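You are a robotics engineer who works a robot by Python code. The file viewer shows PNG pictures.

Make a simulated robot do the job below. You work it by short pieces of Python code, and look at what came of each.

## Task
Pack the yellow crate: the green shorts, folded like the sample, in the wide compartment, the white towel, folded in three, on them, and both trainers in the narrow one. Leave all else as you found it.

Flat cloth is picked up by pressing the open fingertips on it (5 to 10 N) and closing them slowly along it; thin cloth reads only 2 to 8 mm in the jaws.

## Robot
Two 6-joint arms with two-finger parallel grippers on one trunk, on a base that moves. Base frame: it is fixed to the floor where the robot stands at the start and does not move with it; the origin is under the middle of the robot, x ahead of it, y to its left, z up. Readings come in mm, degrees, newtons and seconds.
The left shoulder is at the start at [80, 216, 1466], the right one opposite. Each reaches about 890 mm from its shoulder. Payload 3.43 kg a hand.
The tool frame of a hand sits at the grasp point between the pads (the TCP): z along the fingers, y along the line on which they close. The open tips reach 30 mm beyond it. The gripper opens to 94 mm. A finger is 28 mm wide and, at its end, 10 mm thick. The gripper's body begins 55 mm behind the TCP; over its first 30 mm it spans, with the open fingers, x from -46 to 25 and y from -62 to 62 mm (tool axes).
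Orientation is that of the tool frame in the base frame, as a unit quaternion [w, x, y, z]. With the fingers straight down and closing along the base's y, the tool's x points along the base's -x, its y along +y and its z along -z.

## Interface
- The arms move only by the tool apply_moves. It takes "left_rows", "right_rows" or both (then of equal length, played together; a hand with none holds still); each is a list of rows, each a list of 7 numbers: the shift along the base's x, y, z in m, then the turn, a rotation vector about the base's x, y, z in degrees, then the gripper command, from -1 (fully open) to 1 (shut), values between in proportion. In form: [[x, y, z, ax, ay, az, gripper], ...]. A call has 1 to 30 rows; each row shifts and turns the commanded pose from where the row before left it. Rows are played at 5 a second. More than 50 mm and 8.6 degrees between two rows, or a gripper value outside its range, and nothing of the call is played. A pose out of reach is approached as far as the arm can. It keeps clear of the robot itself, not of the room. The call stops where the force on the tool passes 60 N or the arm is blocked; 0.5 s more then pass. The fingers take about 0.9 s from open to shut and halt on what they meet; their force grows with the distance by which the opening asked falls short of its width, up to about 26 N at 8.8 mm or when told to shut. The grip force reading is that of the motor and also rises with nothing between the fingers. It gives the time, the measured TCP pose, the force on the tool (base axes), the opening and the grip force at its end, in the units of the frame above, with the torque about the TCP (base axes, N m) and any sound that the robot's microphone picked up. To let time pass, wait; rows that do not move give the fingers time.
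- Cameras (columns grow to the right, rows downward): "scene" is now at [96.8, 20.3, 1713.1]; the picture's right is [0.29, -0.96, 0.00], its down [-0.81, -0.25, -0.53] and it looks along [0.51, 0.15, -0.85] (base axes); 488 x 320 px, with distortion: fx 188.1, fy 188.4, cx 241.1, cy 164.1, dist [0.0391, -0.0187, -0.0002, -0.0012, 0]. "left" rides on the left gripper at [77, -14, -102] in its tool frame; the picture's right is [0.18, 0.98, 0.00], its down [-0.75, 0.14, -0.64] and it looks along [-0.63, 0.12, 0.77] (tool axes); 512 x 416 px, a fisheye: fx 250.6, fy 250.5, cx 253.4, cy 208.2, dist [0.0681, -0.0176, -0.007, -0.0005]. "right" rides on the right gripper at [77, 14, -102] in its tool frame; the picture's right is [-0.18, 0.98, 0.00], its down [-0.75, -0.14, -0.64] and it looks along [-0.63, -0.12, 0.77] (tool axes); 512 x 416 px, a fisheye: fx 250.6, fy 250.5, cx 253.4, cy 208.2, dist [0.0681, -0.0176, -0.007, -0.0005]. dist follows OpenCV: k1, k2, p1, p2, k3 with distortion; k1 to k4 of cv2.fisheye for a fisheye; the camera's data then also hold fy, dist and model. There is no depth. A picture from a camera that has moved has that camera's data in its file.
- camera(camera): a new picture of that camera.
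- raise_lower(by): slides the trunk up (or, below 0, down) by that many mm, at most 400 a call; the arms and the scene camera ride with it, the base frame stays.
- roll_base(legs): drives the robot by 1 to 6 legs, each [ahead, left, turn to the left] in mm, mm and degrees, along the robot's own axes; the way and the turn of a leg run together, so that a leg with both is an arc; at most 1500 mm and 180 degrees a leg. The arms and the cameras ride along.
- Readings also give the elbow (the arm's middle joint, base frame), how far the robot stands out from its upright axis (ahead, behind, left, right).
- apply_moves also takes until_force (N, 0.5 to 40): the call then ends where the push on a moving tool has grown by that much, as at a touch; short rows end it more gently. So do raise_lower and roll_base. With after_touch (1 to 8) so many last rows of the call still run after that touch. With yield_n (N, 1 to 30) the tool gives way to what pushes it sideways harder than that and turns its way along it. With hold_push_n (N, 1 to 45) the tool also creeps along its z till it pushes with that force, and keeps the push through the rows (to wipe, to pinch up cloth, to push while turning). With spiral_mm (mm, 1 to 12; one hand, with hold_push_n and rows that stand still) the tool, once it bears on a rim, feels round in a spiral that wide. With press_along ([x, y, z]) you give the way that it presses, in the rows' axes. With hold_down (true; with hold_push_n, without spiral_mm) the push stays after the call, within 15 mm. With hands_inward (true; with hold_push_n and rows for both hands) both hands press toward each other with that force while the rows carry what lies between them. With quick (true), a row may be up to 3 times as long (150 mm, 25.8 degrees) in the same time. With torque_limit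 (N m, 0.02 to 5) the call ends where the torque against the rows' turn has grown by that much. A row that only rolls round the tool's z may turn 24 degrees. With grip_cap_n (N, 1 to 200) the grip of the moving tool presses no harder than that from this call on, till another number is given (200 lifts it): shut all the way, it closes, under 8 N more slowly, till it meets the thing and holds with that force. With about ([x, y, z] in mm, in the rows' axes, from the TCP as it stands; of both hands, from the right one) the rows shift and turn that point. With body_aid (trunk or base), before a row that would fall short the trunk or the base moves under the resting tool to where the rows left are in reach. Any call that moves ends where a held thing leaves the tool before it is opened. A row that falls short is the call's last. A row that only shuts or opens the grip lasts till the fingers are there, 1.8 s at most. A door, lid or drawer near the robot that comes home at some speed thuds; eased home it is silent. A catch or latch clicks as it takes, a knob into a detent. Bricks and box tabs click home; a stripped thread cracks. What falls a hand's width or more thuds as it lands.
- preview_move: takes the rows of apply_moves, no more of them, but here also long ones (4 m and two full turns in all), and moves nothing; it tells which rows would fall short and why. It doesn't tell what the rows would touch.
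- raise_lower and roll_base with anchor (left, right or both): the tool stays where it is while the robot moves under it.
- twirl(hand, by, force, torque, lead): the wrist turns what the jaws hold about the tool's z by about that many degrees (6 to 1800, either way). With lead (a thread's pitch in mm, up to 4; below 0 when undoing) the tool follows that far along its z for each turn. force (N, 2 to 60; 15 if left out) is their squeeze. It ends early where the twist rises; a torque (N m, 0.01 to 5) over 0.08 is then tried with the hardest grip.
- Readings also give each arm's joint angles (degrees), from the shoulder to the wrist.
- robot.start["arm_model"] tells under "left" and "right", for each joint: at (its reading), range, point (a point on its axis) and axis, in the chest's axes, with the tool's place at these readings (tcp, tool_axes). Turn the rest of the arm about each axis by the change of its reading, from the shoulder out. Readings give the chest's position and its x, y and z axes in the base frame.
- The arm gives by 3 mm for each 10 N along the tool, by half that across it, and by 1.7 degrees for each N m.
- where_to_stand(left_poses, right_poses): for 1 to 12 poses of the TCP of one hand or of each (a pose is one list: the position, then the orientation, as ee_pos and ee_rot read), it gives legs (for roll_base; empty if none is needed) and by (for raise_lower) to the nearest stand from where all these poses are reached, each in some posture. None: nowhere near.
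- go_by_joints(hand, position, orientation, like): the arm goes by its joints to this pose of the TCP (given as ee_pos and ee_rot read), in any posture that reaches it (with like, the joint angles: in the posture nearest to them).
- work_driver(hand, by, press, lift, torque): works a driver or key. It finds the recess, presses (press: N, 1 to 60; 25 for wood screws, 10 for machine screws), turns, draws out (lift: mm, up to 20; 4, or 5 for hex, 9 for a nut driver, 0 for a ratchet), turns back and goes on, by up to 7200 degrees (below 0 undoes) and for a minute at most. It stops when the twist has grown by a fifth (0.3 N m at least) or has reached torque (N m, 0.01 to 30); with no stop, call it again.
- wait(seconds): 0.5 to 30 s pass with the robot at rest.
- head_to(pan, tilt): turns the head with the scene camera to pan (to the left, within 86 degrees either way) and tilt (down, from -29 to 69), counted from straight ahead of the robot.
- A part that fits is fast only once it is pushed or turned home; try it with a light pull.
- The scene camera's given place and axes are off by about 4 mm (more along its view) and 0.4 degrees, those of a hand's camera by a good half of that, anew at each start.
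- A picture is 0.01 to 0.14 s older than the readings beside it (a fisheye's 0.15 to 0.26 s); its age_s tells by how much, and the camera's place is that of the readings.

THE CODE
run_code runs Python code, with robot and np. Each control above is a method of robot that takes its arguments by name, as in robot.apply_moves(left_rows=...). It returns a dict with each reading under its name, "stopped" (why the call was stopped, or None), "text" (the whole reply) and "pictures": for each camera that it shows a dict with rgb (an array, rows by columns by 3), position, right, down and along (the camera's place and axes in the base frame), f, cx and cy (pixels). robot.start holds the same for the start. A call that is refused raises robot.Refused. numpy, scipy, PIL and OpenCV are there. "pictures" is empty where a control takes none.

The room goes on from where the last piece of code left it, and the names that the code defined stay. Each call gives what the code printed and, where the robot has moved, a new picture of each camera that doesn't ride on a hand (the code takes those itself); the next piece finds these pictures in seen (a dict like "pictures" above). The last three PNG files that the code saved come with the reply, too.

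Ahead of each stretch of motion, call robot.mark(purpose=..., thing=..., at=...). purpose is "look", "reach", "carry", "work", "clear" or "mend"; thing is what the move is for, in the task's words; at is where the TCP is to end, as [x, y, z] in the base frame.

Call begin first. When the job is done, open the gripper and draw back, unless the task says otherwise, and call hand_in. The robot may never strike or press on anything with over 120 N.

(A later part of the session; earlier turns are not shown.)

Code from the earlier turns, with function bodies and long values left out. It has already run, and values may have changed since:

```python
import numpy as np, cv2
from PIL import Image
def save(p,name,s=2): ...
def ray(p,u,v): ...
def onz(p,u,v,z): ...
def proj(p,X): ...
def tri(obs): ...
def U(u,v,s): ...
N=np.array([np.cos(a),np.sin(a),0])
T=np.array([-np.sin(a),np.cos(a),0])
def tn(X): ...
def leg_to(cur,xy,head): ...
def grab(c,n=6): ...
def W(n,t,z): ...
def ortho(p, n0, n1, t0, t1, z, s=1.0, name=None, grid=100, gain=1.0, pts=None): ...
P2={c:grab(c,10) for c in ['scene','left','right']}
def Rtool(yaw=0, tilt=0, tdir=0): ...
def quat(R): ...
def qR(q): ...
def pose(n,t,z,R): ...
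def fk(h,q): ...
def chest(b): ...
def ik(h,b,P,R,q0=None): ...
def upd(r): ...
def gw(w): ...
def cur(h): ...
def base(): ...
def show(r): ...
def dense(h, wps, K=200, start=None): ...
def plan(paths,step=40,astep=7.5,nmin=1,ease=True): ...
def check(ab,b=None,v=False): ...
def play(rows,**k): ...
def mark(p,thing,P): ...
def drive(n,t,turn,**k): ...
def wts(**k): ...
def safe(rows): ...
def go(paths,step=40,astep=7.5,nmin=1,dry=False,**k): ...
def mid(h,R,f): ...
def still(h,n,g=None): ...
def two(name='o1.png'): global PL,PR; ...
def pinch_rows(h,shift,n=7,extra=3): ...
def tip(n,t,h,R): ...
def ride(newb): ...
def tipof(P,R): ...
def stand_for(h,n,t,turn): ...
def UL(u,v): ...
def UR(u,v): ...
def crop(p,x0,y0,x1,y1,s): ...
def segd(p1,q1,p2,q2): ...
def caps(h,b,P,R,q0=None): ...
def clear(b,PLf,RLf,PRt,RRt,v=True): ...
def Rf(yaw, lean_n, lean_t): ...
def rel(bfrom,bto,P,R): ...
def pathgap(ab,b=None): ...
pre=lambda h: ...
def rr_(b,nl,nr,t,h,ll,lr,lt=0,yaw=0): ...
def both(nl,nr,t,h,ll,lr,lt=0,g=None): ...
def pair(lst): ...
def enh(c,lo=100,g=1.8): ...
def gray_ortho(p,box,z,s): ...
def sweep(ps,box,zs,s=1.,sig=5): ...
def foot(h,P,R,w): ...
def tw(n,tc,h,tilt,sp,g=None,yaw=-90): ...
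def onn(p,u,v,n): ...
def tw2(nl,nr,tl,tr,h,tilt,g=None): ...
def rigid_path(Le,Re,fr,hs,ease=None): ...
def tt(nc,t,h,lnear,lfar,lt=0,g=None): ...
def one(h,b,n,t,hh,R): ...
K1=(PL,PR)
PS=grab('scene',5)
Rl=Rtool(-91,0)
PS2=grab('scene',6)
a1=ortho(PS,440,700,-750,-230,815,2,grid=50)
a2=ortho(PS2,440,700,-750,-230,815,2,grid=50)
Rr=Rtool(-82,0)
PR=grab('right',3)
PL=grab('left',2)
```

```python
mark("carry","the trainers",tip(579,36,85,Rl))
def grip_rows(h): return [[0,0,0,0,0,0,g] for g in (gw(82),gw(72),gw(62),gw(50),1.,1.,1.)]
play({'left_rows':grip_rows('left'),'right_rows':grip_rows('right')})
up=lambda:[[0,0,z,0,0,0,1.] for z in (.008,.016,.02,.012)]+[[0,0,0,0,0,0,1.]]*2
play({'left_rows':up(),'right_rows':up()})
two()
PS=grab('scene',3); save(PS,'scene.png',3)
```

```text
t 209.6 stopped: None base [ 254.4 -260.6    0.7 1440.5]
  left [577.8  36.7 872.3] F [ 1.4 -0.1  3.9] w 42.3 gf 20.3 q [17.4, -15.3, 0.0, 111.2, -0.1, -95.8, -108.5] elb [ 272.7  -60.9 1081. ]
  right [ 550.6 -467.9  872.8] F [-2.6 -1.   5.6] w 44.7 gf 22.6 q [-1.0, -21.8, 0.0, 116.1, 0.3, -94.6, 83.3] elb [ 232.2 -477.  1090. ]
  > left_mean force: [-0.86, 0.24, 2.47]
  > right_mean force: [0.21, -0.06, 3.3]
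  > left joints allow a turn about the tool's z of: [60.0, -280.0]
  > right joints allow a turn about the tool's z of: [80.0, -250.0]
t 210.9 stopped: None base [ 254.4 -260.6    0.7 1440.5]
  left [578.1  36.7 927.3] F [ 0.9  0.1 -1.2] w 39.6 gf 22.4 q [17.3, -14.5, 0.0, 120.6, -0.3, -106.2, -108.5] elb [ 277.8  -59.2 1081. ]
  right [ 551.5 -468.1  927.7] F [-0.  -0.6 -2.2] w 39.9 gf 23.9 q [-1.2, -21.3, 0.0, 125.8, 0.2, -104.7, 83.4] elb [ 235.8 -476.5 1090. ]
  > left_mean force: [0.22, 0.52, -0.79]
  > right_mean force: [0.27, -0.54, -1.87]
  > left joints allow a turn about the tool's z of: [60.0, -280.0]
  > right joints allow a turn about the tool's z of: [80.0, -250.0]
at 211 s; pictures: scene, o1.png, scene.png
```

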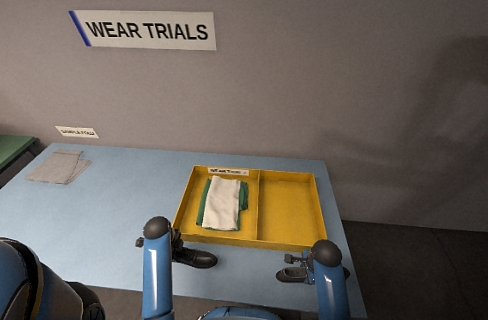

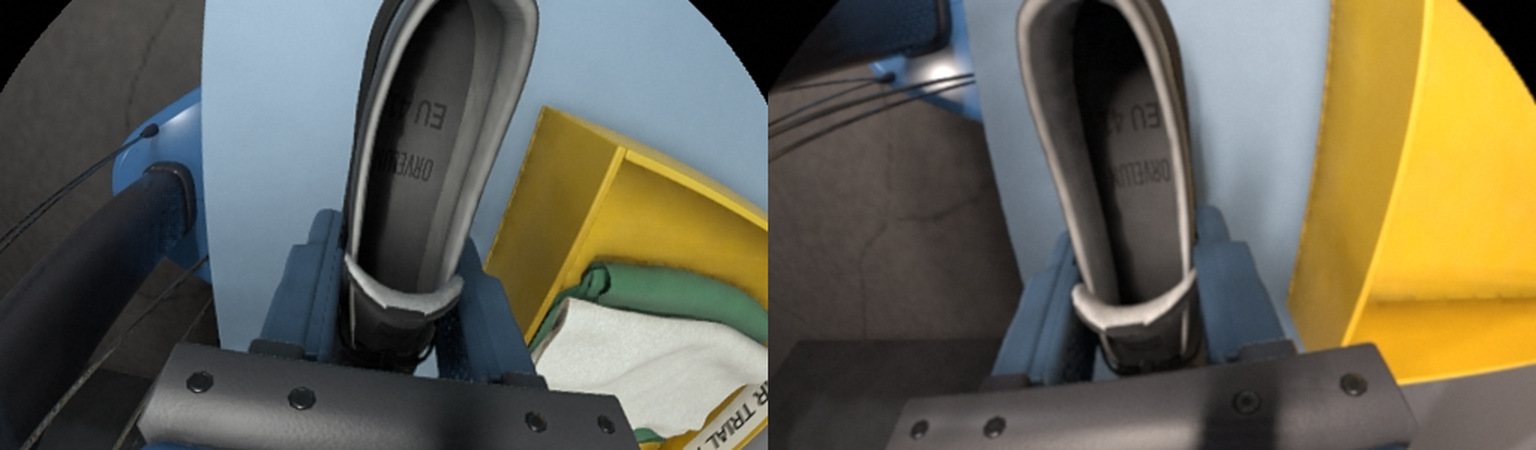

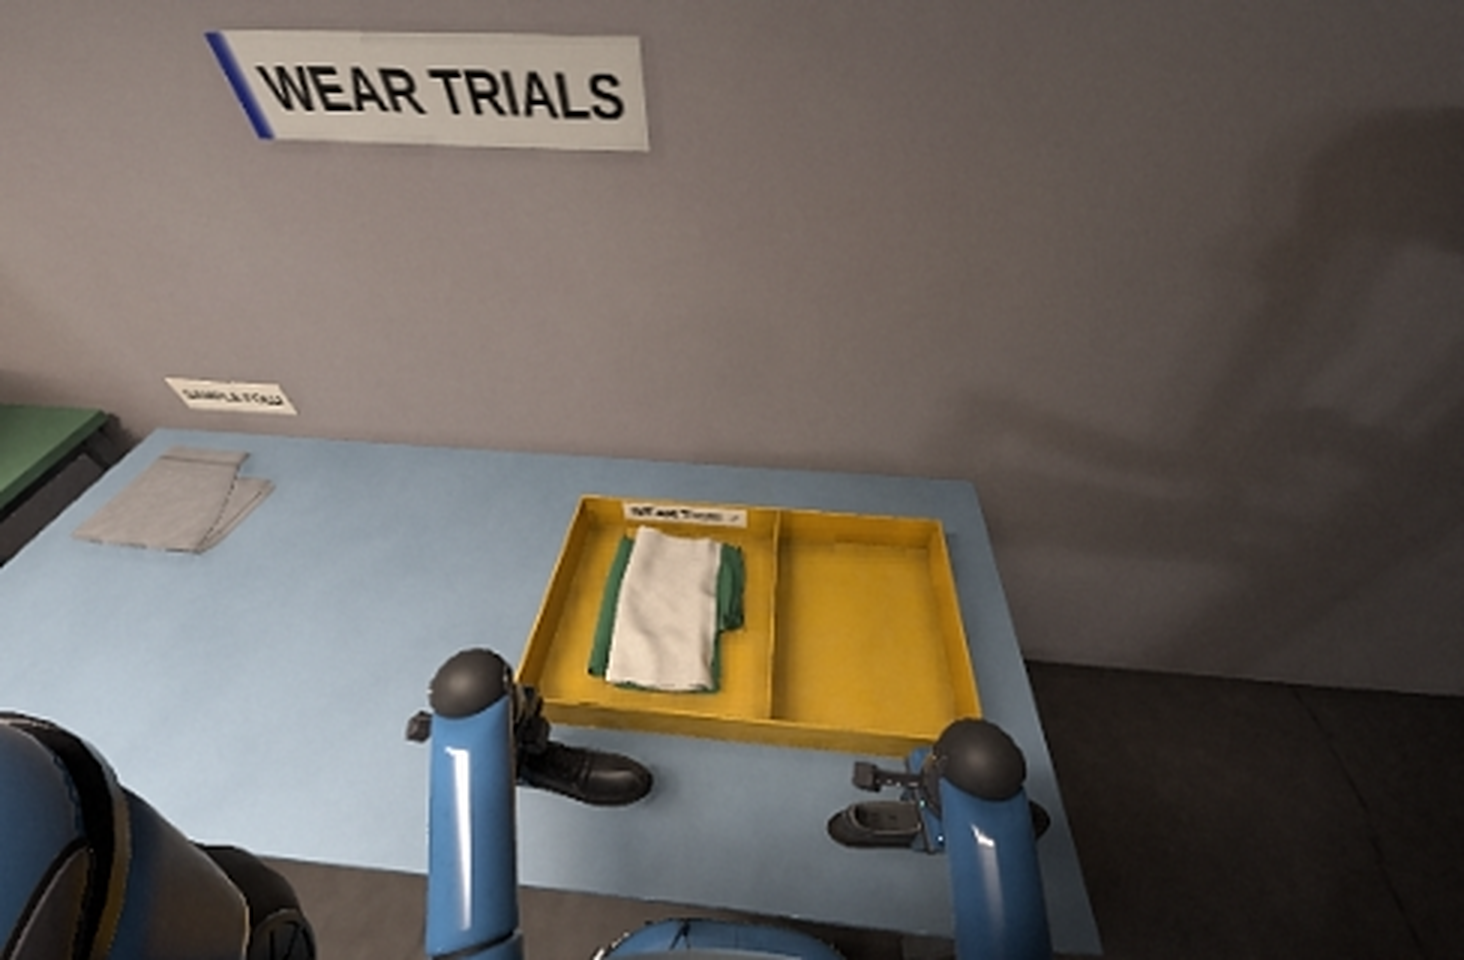

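```python
mark("carry","the trainers",tip(817,-503,44,Rtool(0,0)))
pr=[(tip(562,-470,158,Rtool(-78,9)),Rtool(-78,9)),(tip(690,-492,172,Rtool(-38,9)),Rtool(-38,9)),(tip(808,-503,160,Rtool(-3,4)),Rtool(-3,4)),(tip(817,-503,115,Rtool(0,1)),Rtool(0,1)),(tip(817,-503,62,Rtool(0,0)),Rtool(0,0))]
pl=[(tip(588,34,158,Rtool(-88,9)),Rtool(-88,9)),(tip(660,-20,172,Rtool(-58,9)),Rtool(-58,9)),(tip(730,-90,175,Rtool(-26,7)),Rtool(-26,7)),(tip(755,-125,175,Rtool(-12,6)),Rtool(-12,6)),(tip(770,-150,175,Rtool(-4,6)),Rtool(-4,6))]
rows,ab=plan({'left':pl,'right':pr},step=30,astep=6.5); print(pathgap(ab))
go({'left':pl,'right':pr},step=30,astep=6.5)
two()
PS=grab('scene',3); save(PS,'scene.png',3)
```

```text
[308, 307, 305, 307, 309, 312, 317, 321, 321, 321, 321, 321, 313, 298, 281, 264, 251, 244, 240]
left 19 rows maxerr 0.0 qmin [ -15.   -16.1  102.5   -1.6 -113.1 -108.4] qmax [  18.5   14.7  133.3    3.1 -107.5    9.7] min elbow z 1076
right 19 rows maxerr 0.0 qmin [  -1.2  -23.9   73.6   -0.2 -112.    -3.3] qmax [  4.4  20.5 138.8   0.9 -94.1  82.9] min elbow z 1076
t 215.7 stopped: None base [ 254.4 -260.6    0.7 1440.5]
  left [ 767.9 -150.3 1007.2] F [ 1.1  1.  -2.6] w 39.6 gf 22.7 q [-14.9, 14.9, 0.0, 102.1, -2.0, -111.2, 9.6] elb [ 455.3  -75.4 1100. ]
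  right [ 817.5 -503.6  894.5] F [ 0.6 -0.7 -0.8] w 39.9 gf 23.8 q [3.6, 21.2, 0.0, 72.6, -0.2, -93.7, -3.1] elb [ 497.6 -483.4 1116. ]
  > left joints allow a turn about the tool's z of: [180.0, -160.0]
  > right joints allow a turn about the tool's z of: [170.0, -160.0]
at 216 s; pictures: scene, o1.png, scene.png
```

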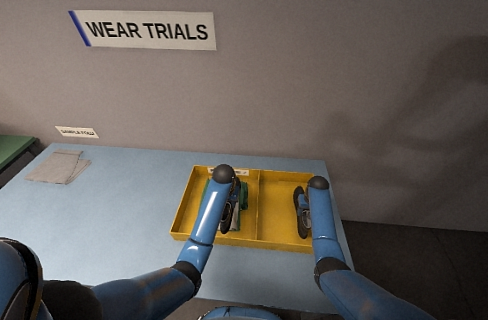

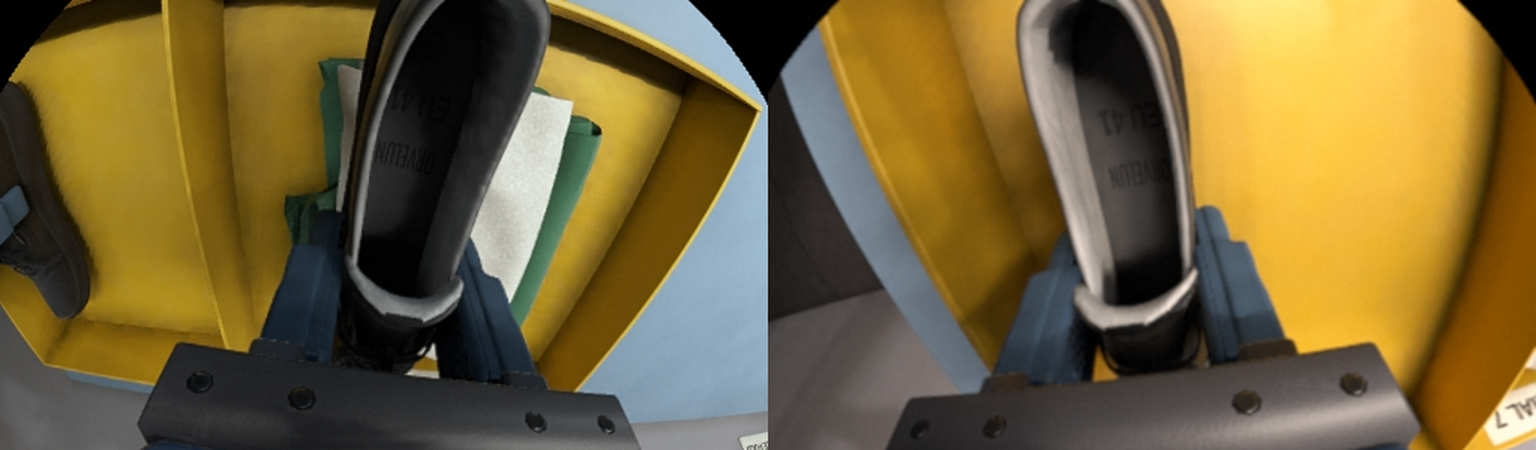

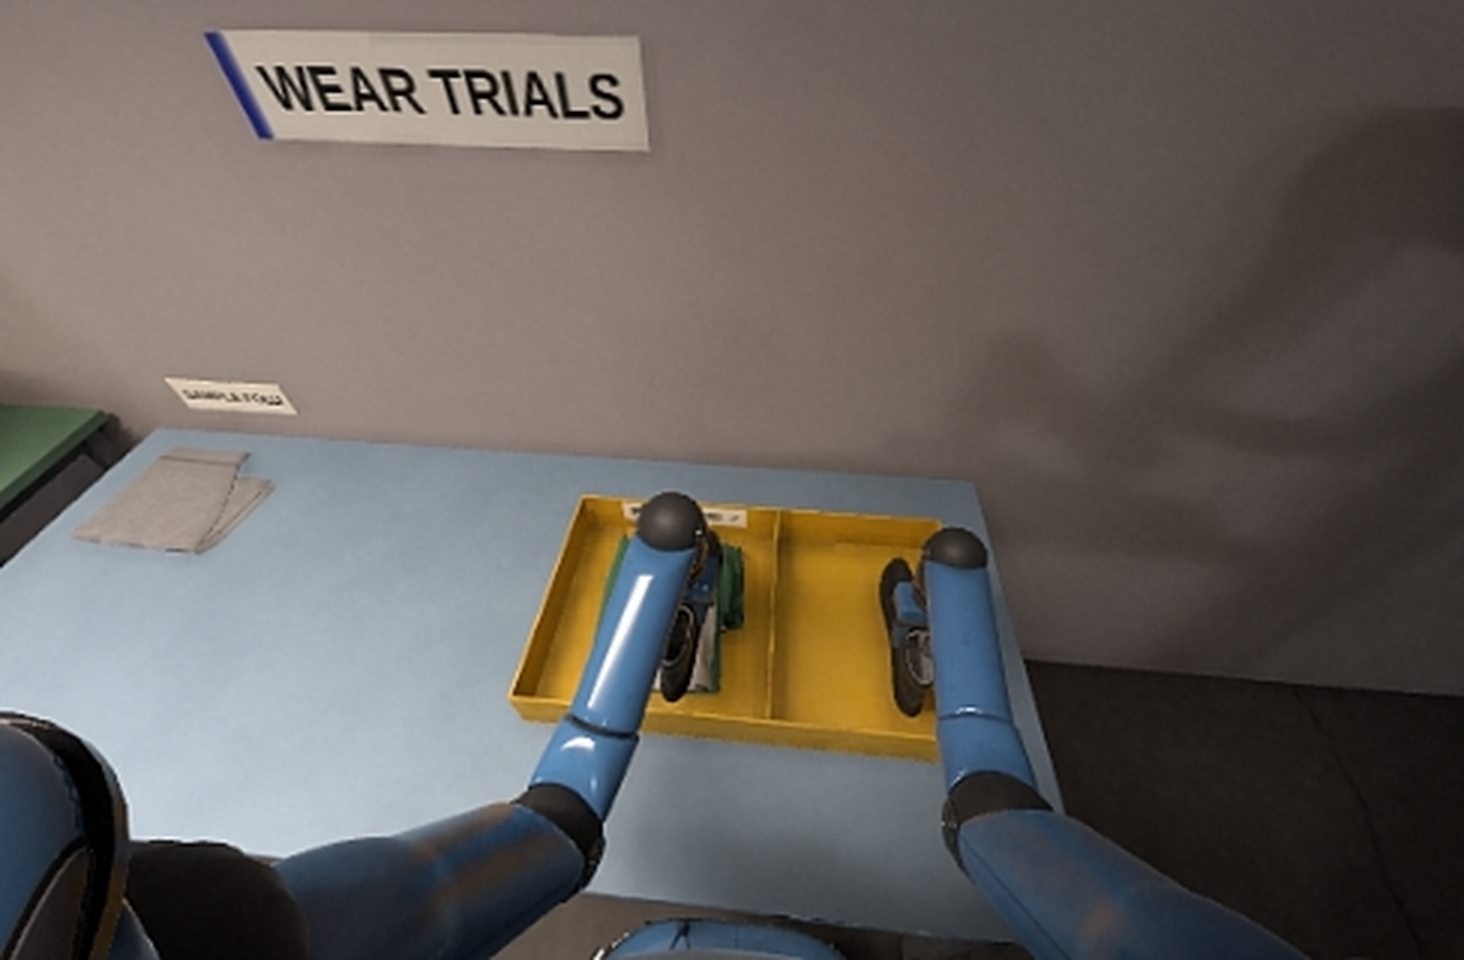

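```python
r=play({'right_rows':[[0,0,-.005,0,0,0,1.]]*6},until_force=6)
mark("clear","the trainers",tipof(*cur('right'))@np.array([N,T,[0,0,1]])+[0,0,833])
r=play({'right_rows':[[0,0,0,0,0,0,g] for g in (gw(45),gw(58),gw(72),gw(86),gw(86),gw(86))]})
two()
```

```text
t 217.3 stopped: stopped in row 6 (right hand): the force on the tool changed by as much as was asked; the commanded pose now lies on the row's line, as far along as the tool got base [ 254.5 -260.6    0.7 1440.4]
  left [ 768.  -150.  1007.2] F [ 0.7 -0.1 -1. ] w 39.6 gf 22.3 q [-14.9, 14.9, 0.0, 102.1, -1.9, -111.2, 9.6] elb [ 455.3  -75.4 1100. ]
  right [ 817.1 -504.2  877.8] F [ 0.2 -0.8 -0.3] w 39.6 gf 23.0 q [3.8, 21.3, 0.0, 69.4, -0.1, -90.5, -3.3] elb [ 498.3 -484.2 1116. ]
  > right joints allow a turn about the tool's z of: [170.0, -160.0]
  > stopped in row 6 (right hand): the force on the tool changed by as much as was asked; the commanded pose now lies on the row's line, as far along as the tool got
t 219.9 stopped: None base [ 254.5 -260.6    0.7 1440.5]
  left [ 767.7 -150.  1007.4] F [ 0.7  0.1 -0.7] w 39.6 gf 22.8 q [-14.9, 14.9, 0.0, 102.2, -1.9, -111.2, 9.6] elb [ 455.3  -75.4 1100. ]
  right [ 817.3 -503.8  877.8] F [ 0.1 -1.4  1.7] w 86.1 gf 0.0 q [3.7, 21.4, 0.0, 69.2, -0.2, -90.4, -3.2] elb [ 498.3 -484.2 1117. ]
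  > left_mean force: [0.34, 0.59, -0.71]
  > right_mean force: [0.72, -0.35, 1.84]
  > right joints allow a turn about the tool's z of: [170.0, -160.0]
at 220 s; pictures: scene, o1.png
```

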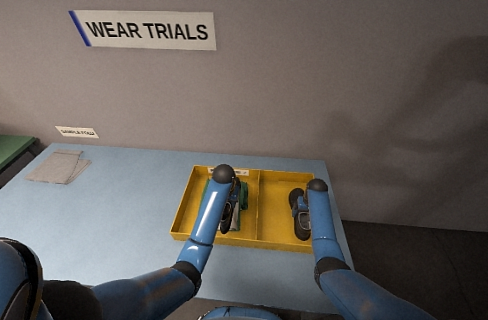

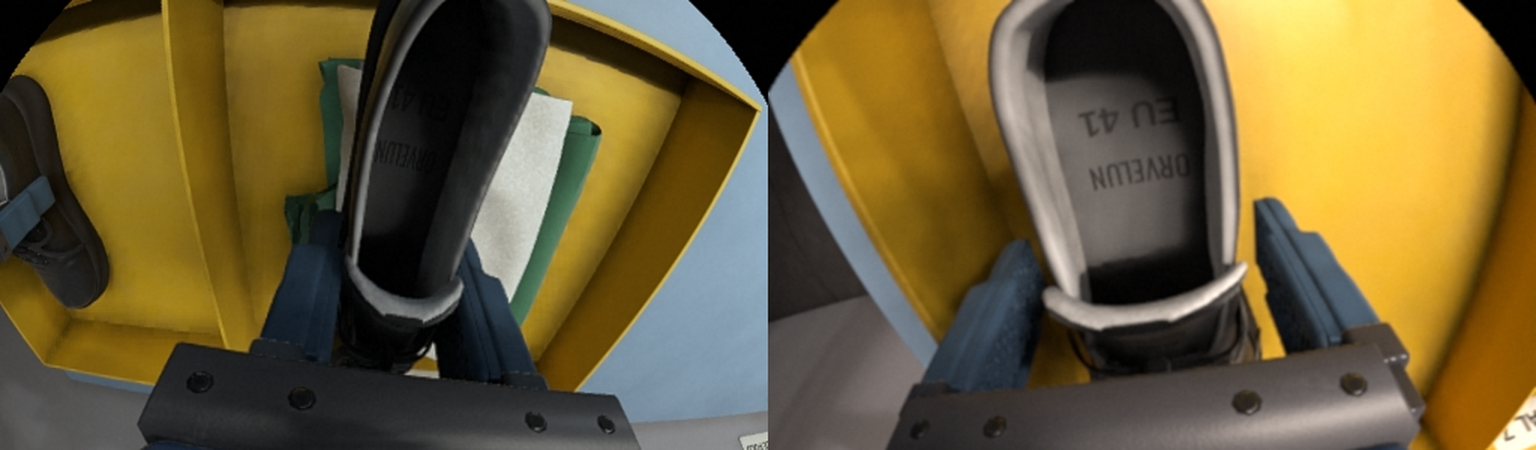

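```python
R0=Rtool(0,0)
pr=[(tip(817,-503,135,Rtool(0,2)),Rtool(0,2),86),(tip(740,-535,170,Rtool(0,9)),Rtool(0,9),94),(tip(660,-555,175,Rtool(0,12)),Rtool(0,12),94),(tip(620,-560,175,Rtool(0,12)),Rtool(0,12),94)]
pl=[(tip(785,-200,175,Rtool(-2,5)),Rtool(-2,5)),(tip(812,-315,170,Rtool(0,3)),Rtool(0,3)),(tip(821,-357,125,Rtool(0,1)),Rtool(0,1)),(tip(821,-358,56,R0),R0)]
rows,ab=plan({'left':pl,'right':pr},step=30); g=pathgap(ab); print(g)
assert min(g)>20
mark("carry","the trainers",tip(821,-358,45,R0))
go({'left':pl,'right':pr},step=30)
two()
```

```text
[234, 211, 188, 166, 141, 118, 105, 104, 112, 113, 125, 142, 160, 169]
left 14 rows maxerr 0.0 qmin [ -33.5   15.4   28.9   -1.9 -111.1   10.5] qmax [-15.9  45.7 101.4   0.  -74.6  32.8] min elbow z 1101
right 14 rows maxerr 0.0 qmin [   4.   -12.7   74.5   -0.1 -110.3  -18.1] qmax [ 20.6  20.2 133.1   4.3 -94.2  -3.1] min elbow z 1076
t 223.8 stopped: None base [ 254.4 -260.6    0.7 1440.5]
  left [ 821.  -357.8  889.6] F [ 0.6 -0.  -1.3] w 39.6 gf 22.1 q [-33.0, 45.7, 0.0, 29.0, 0.0, -74.6, 32.7] elb [ 570.2 -196.8 1214. ]
  right [ 613.2 -559.7 1007.7] F [0.6 0.9 1. ] w 93.9 gf 0.0 q [20.2, -11.7, 0.0, 132.4, 4.6, -109.9, -18.1] elb [ 297.9 -461.3 1078. ]
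  > left joints allow a turn about the tool's z of: [200.0, -140.0]
  > right joints allow a turn about the tool's z of: [190.0, -150.0]
at 224 s; pictures: scene, o1.png
```

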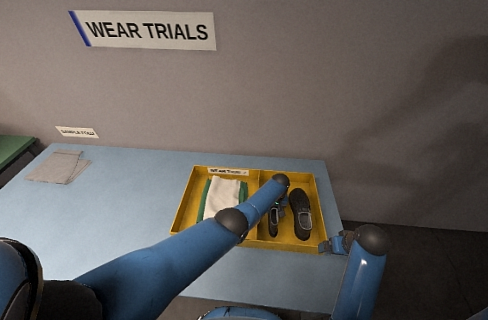

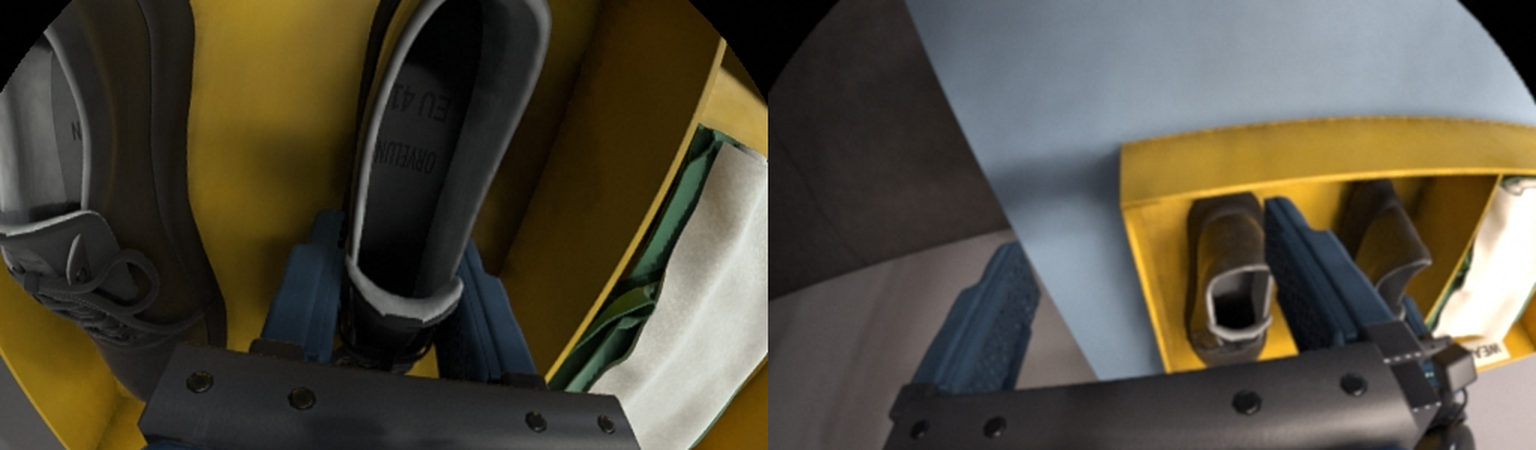

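```python
rows={'left_rows':[[0,0,-.004,0,0,0,1.]]*4}
assert safe(rows)
r=play(rows,until_force=6)
mark("clear","the trainers",tip(620,-20,185,Rtool(0,12)))
r=play({'left_rows':[[0,0,0,0,0,0,g] for g in (gw(45),gw(58),gw(72),gw(86),gw(86),gw(86))]})
two('o2.png')
pl=[(tip(821,-358,140,Rtool(0,2)),Rtool(0,2),86),(tip(750,-240,185,Rtool(0,8)),Rtool(0,8),94),(tip(620,60,185,Rtool(0,12)),Rtool(0,12),94)]
go({'left':pl},step=38)
PS=grab('scene',8); PL=grab('left',4); save(PS,'scene.png',3)
ortho(PS,600,1150,-660,160,830,1.7,'o1.png',grid=50)
```

```text
t 225.5 stopped: stopped in row 4 (left hand): the force on the tool changed by as much as was asked; the commanded pose now lies on the row's line, as far along as the tool got base [ 254.4 -260.6    0.7 1441.1]
  left [ 820.8 -358.2  877.4] F [-0.  -0.3 -0.1] w 39.6 gf 22.7 q [-33.0, 53.0, 0.0, 11.6, -0.1, -64.5, 32.8] elb [ 592.5 -211.9 1253. ]
  right [ 613.5 -559.9 1007.3] F [1.1 1.2 1.1] w 93.9 gf 0.1 q [20.3, -11.7, 0.0, 132.2, 4.6, -109.7, -18.1] elb [ 297.9 -461.3 1079. ]
  > left joints allow a turn about the tool's z of: [200.0, -140.0]
  > stopped in row 4 (left hand): the force on the tool changed by as much as was asked; the commanded pose now lies on the row's line, as far along as the tool got
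t 227.6 stopped: None base [ 254.4 -260.6    0.7 1441.1]
  left [ 819.9 -357.9  877.4] F [-0.1  0.7  0.5] w 85.8 gf 0.0 q [-33.1, 54.0, 0.0, 9.3, -0.2, -63.4, 32.9] elb [ 595.2 -213.5 1258. ]
  right [ 613.5 -559.9 1007.4] F [1.1 1.2 1.1] w 93.9 gf 0.0 q [20.3, -11.7, 0.0, 132.2, 4.6, -109.7, -18.1] elb [ 297.9 -461.3 1079. ]
  > left_mean force: [0.04, 0.2, 0.59]
  > right_mean force: [-0.17, 1.59, 1.09]
  > left joints allow a turn about the tool's z of: [200.0, -140.0]
left 16 rows maxerr 228.7 qmin [ -33.8   56.6    2.    -4.2 -105.5  -28.8] qmax [ 24.   66.8   2.    6.9 -63.4  33.6] min elbow z 1273
t 231.6 stopped: None base [ 254.4 -260.6    0.7 1441.8]
  left [ 614.    60.3 1017.1] F [ 1.3 -0.1  1.5] w 92.4 gf 0.0 q [23.2, -9.8, 0.0, 132.3, 5.5, -111.4, -20.9] elb [ 306.6  -52.8 1079. ]
  right [ 613.4 -559.8 1007.4] F [0.6 0.7 0.8] w 93.9 gf 0.2 q [20.3, -11.7, 0.0, 132.1, 4.6, -109.6, -18.1] elb [ 296.5 -461.2 1080. ]
  > left joints allow a turn about the tool's z of: [150.0, -190.0]
at 232 s; pictures: scene, o2.png, scene.png, o1.png
```

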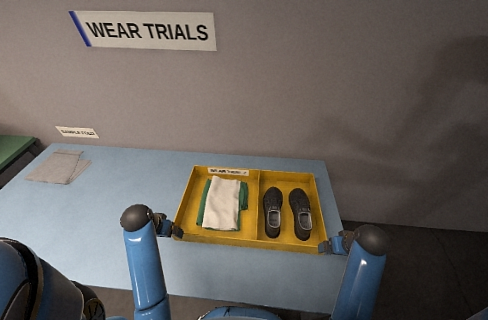

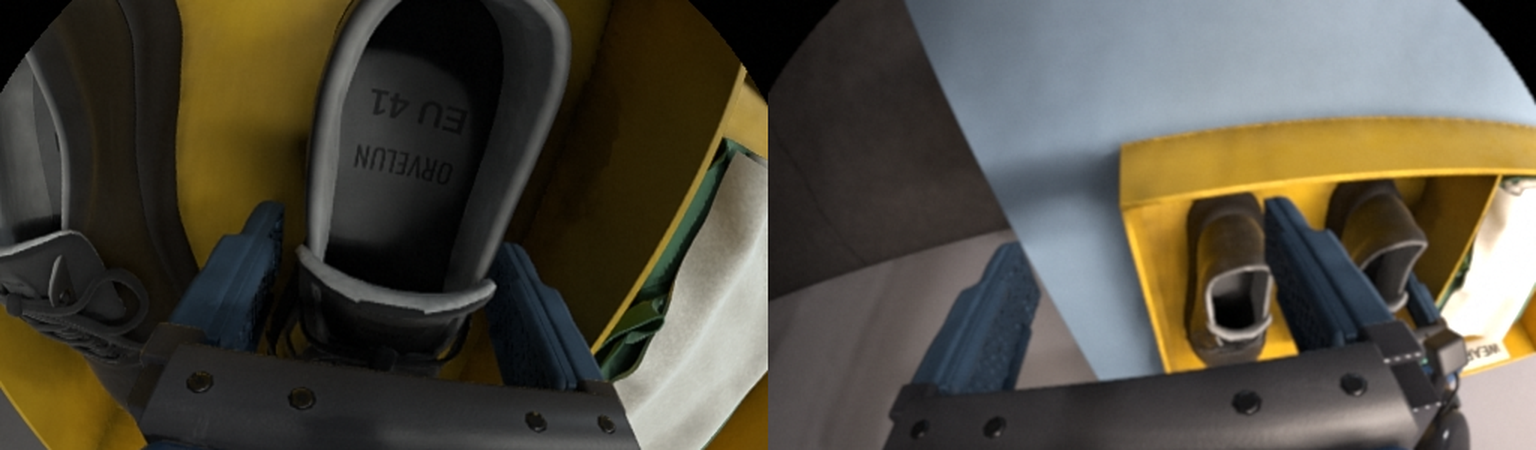

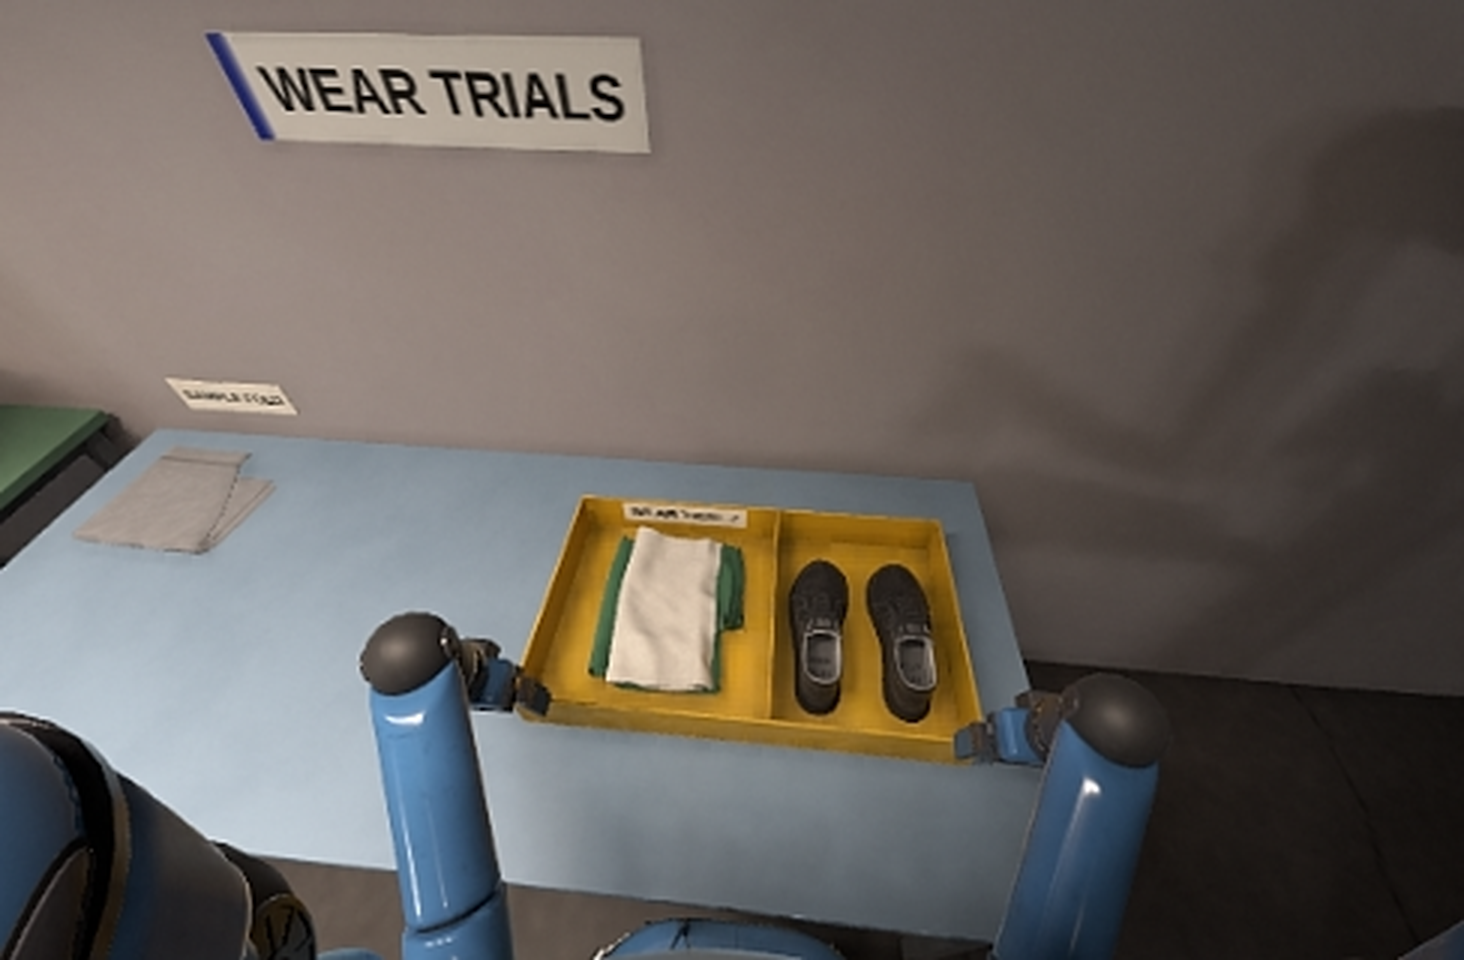

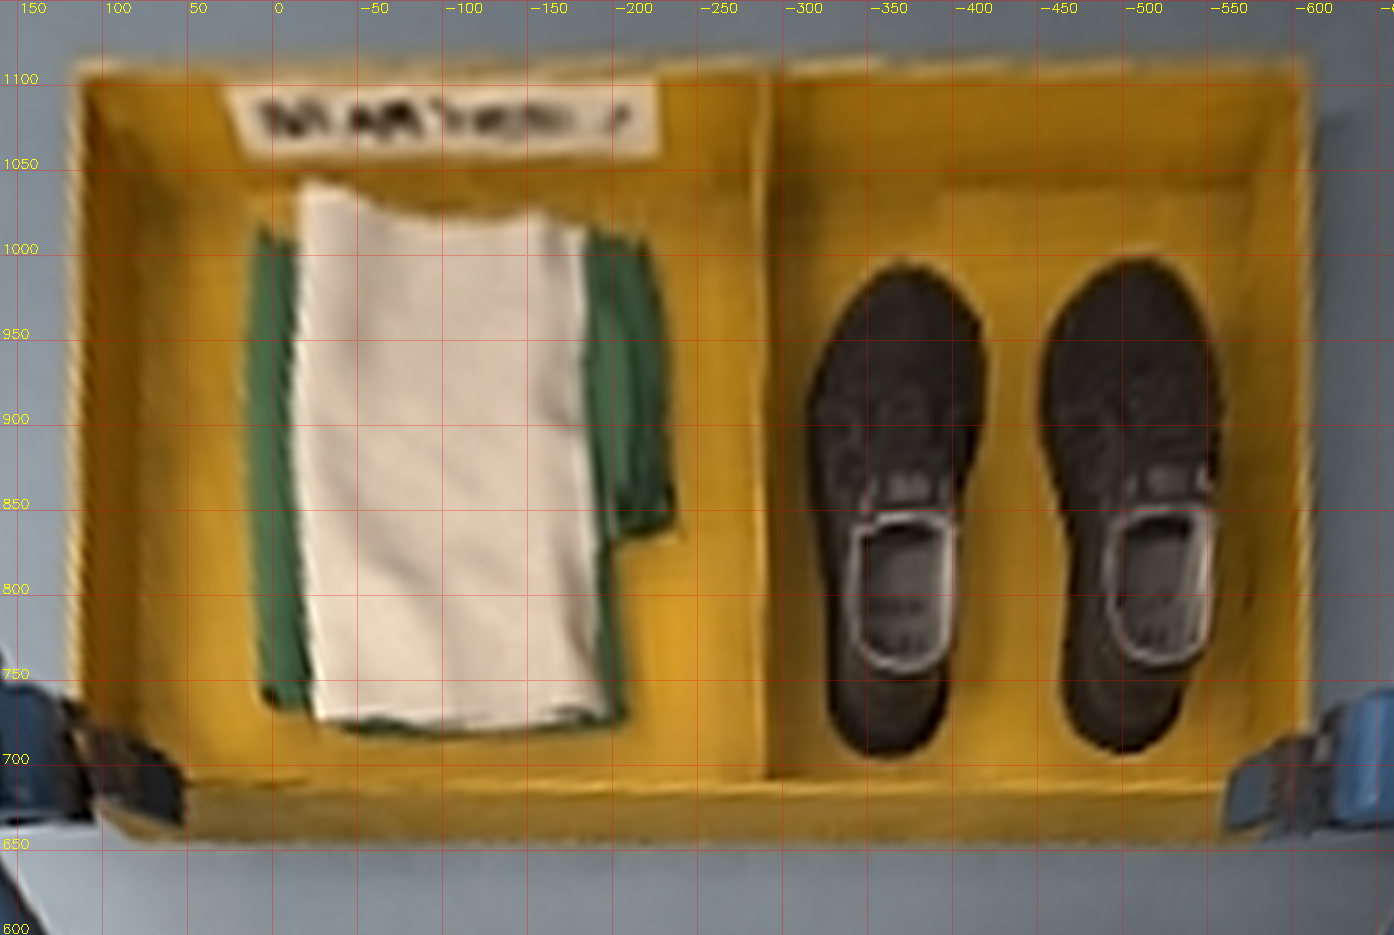

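```python
for n,(u,v) in dict(fl=(583,495),fr=(941,520)).items(): print('crate',n,tn(onz(PS,*U(u,v,3),893)))
a1=ortho(P2['scene'],850,1280,740,1160,805,1.5,grid=50); a2=ortho(PS,850,1280,740,1160,805,1.5,grid=50)
Image.fromarray(np.hstack([a1,a2])).save('a.png')
save(PL,'left.png',2)
```

```text
crate fl [1057.9   87.3  893. ]
crate fr [1059.5 -586.7  893. ]
at 232 s; pictures: a.png, left.png
```

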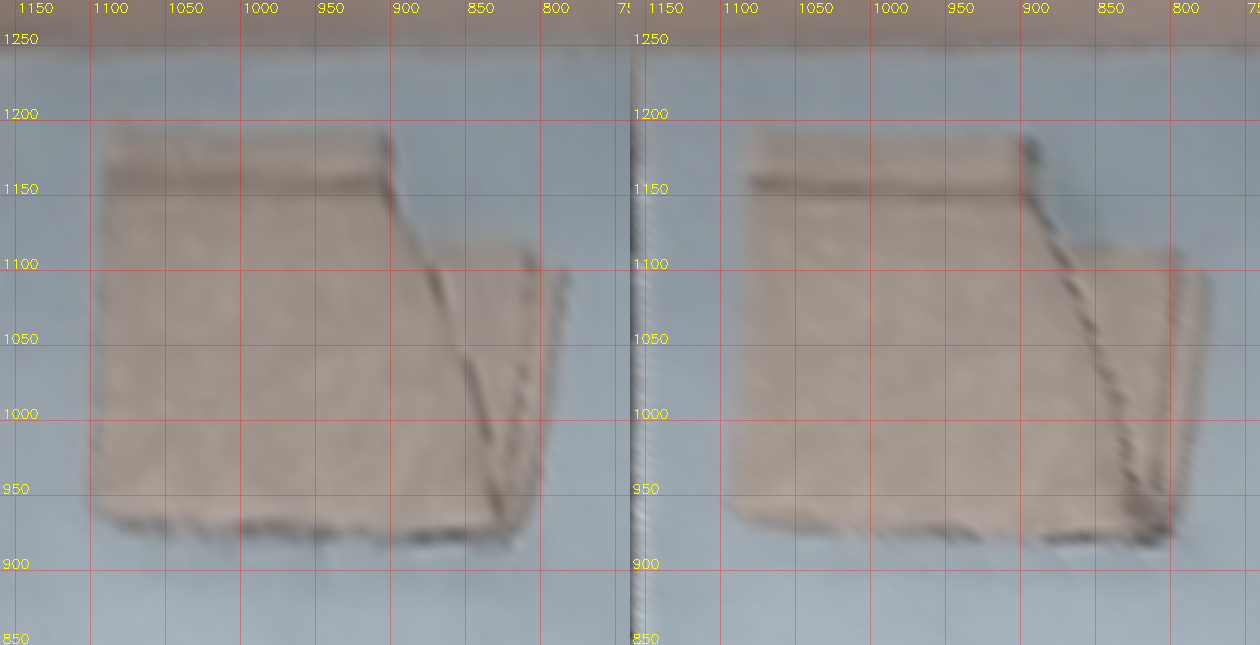

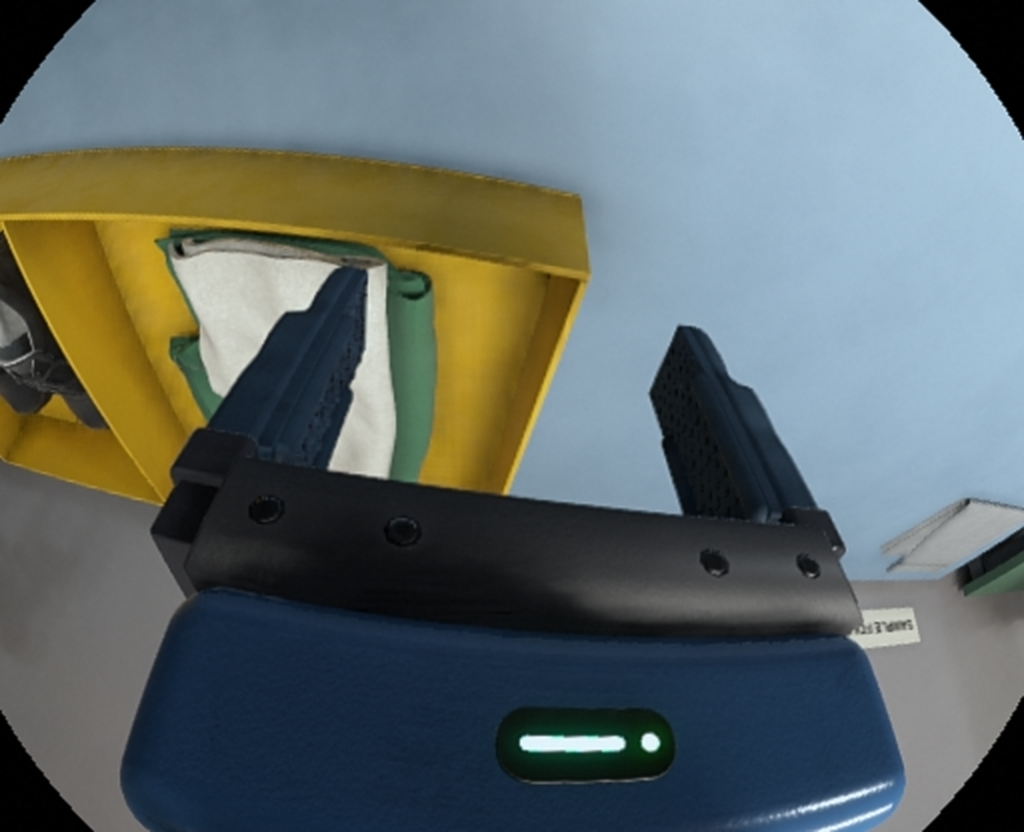

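Request:
hand_in()

```text
Handed in.
```

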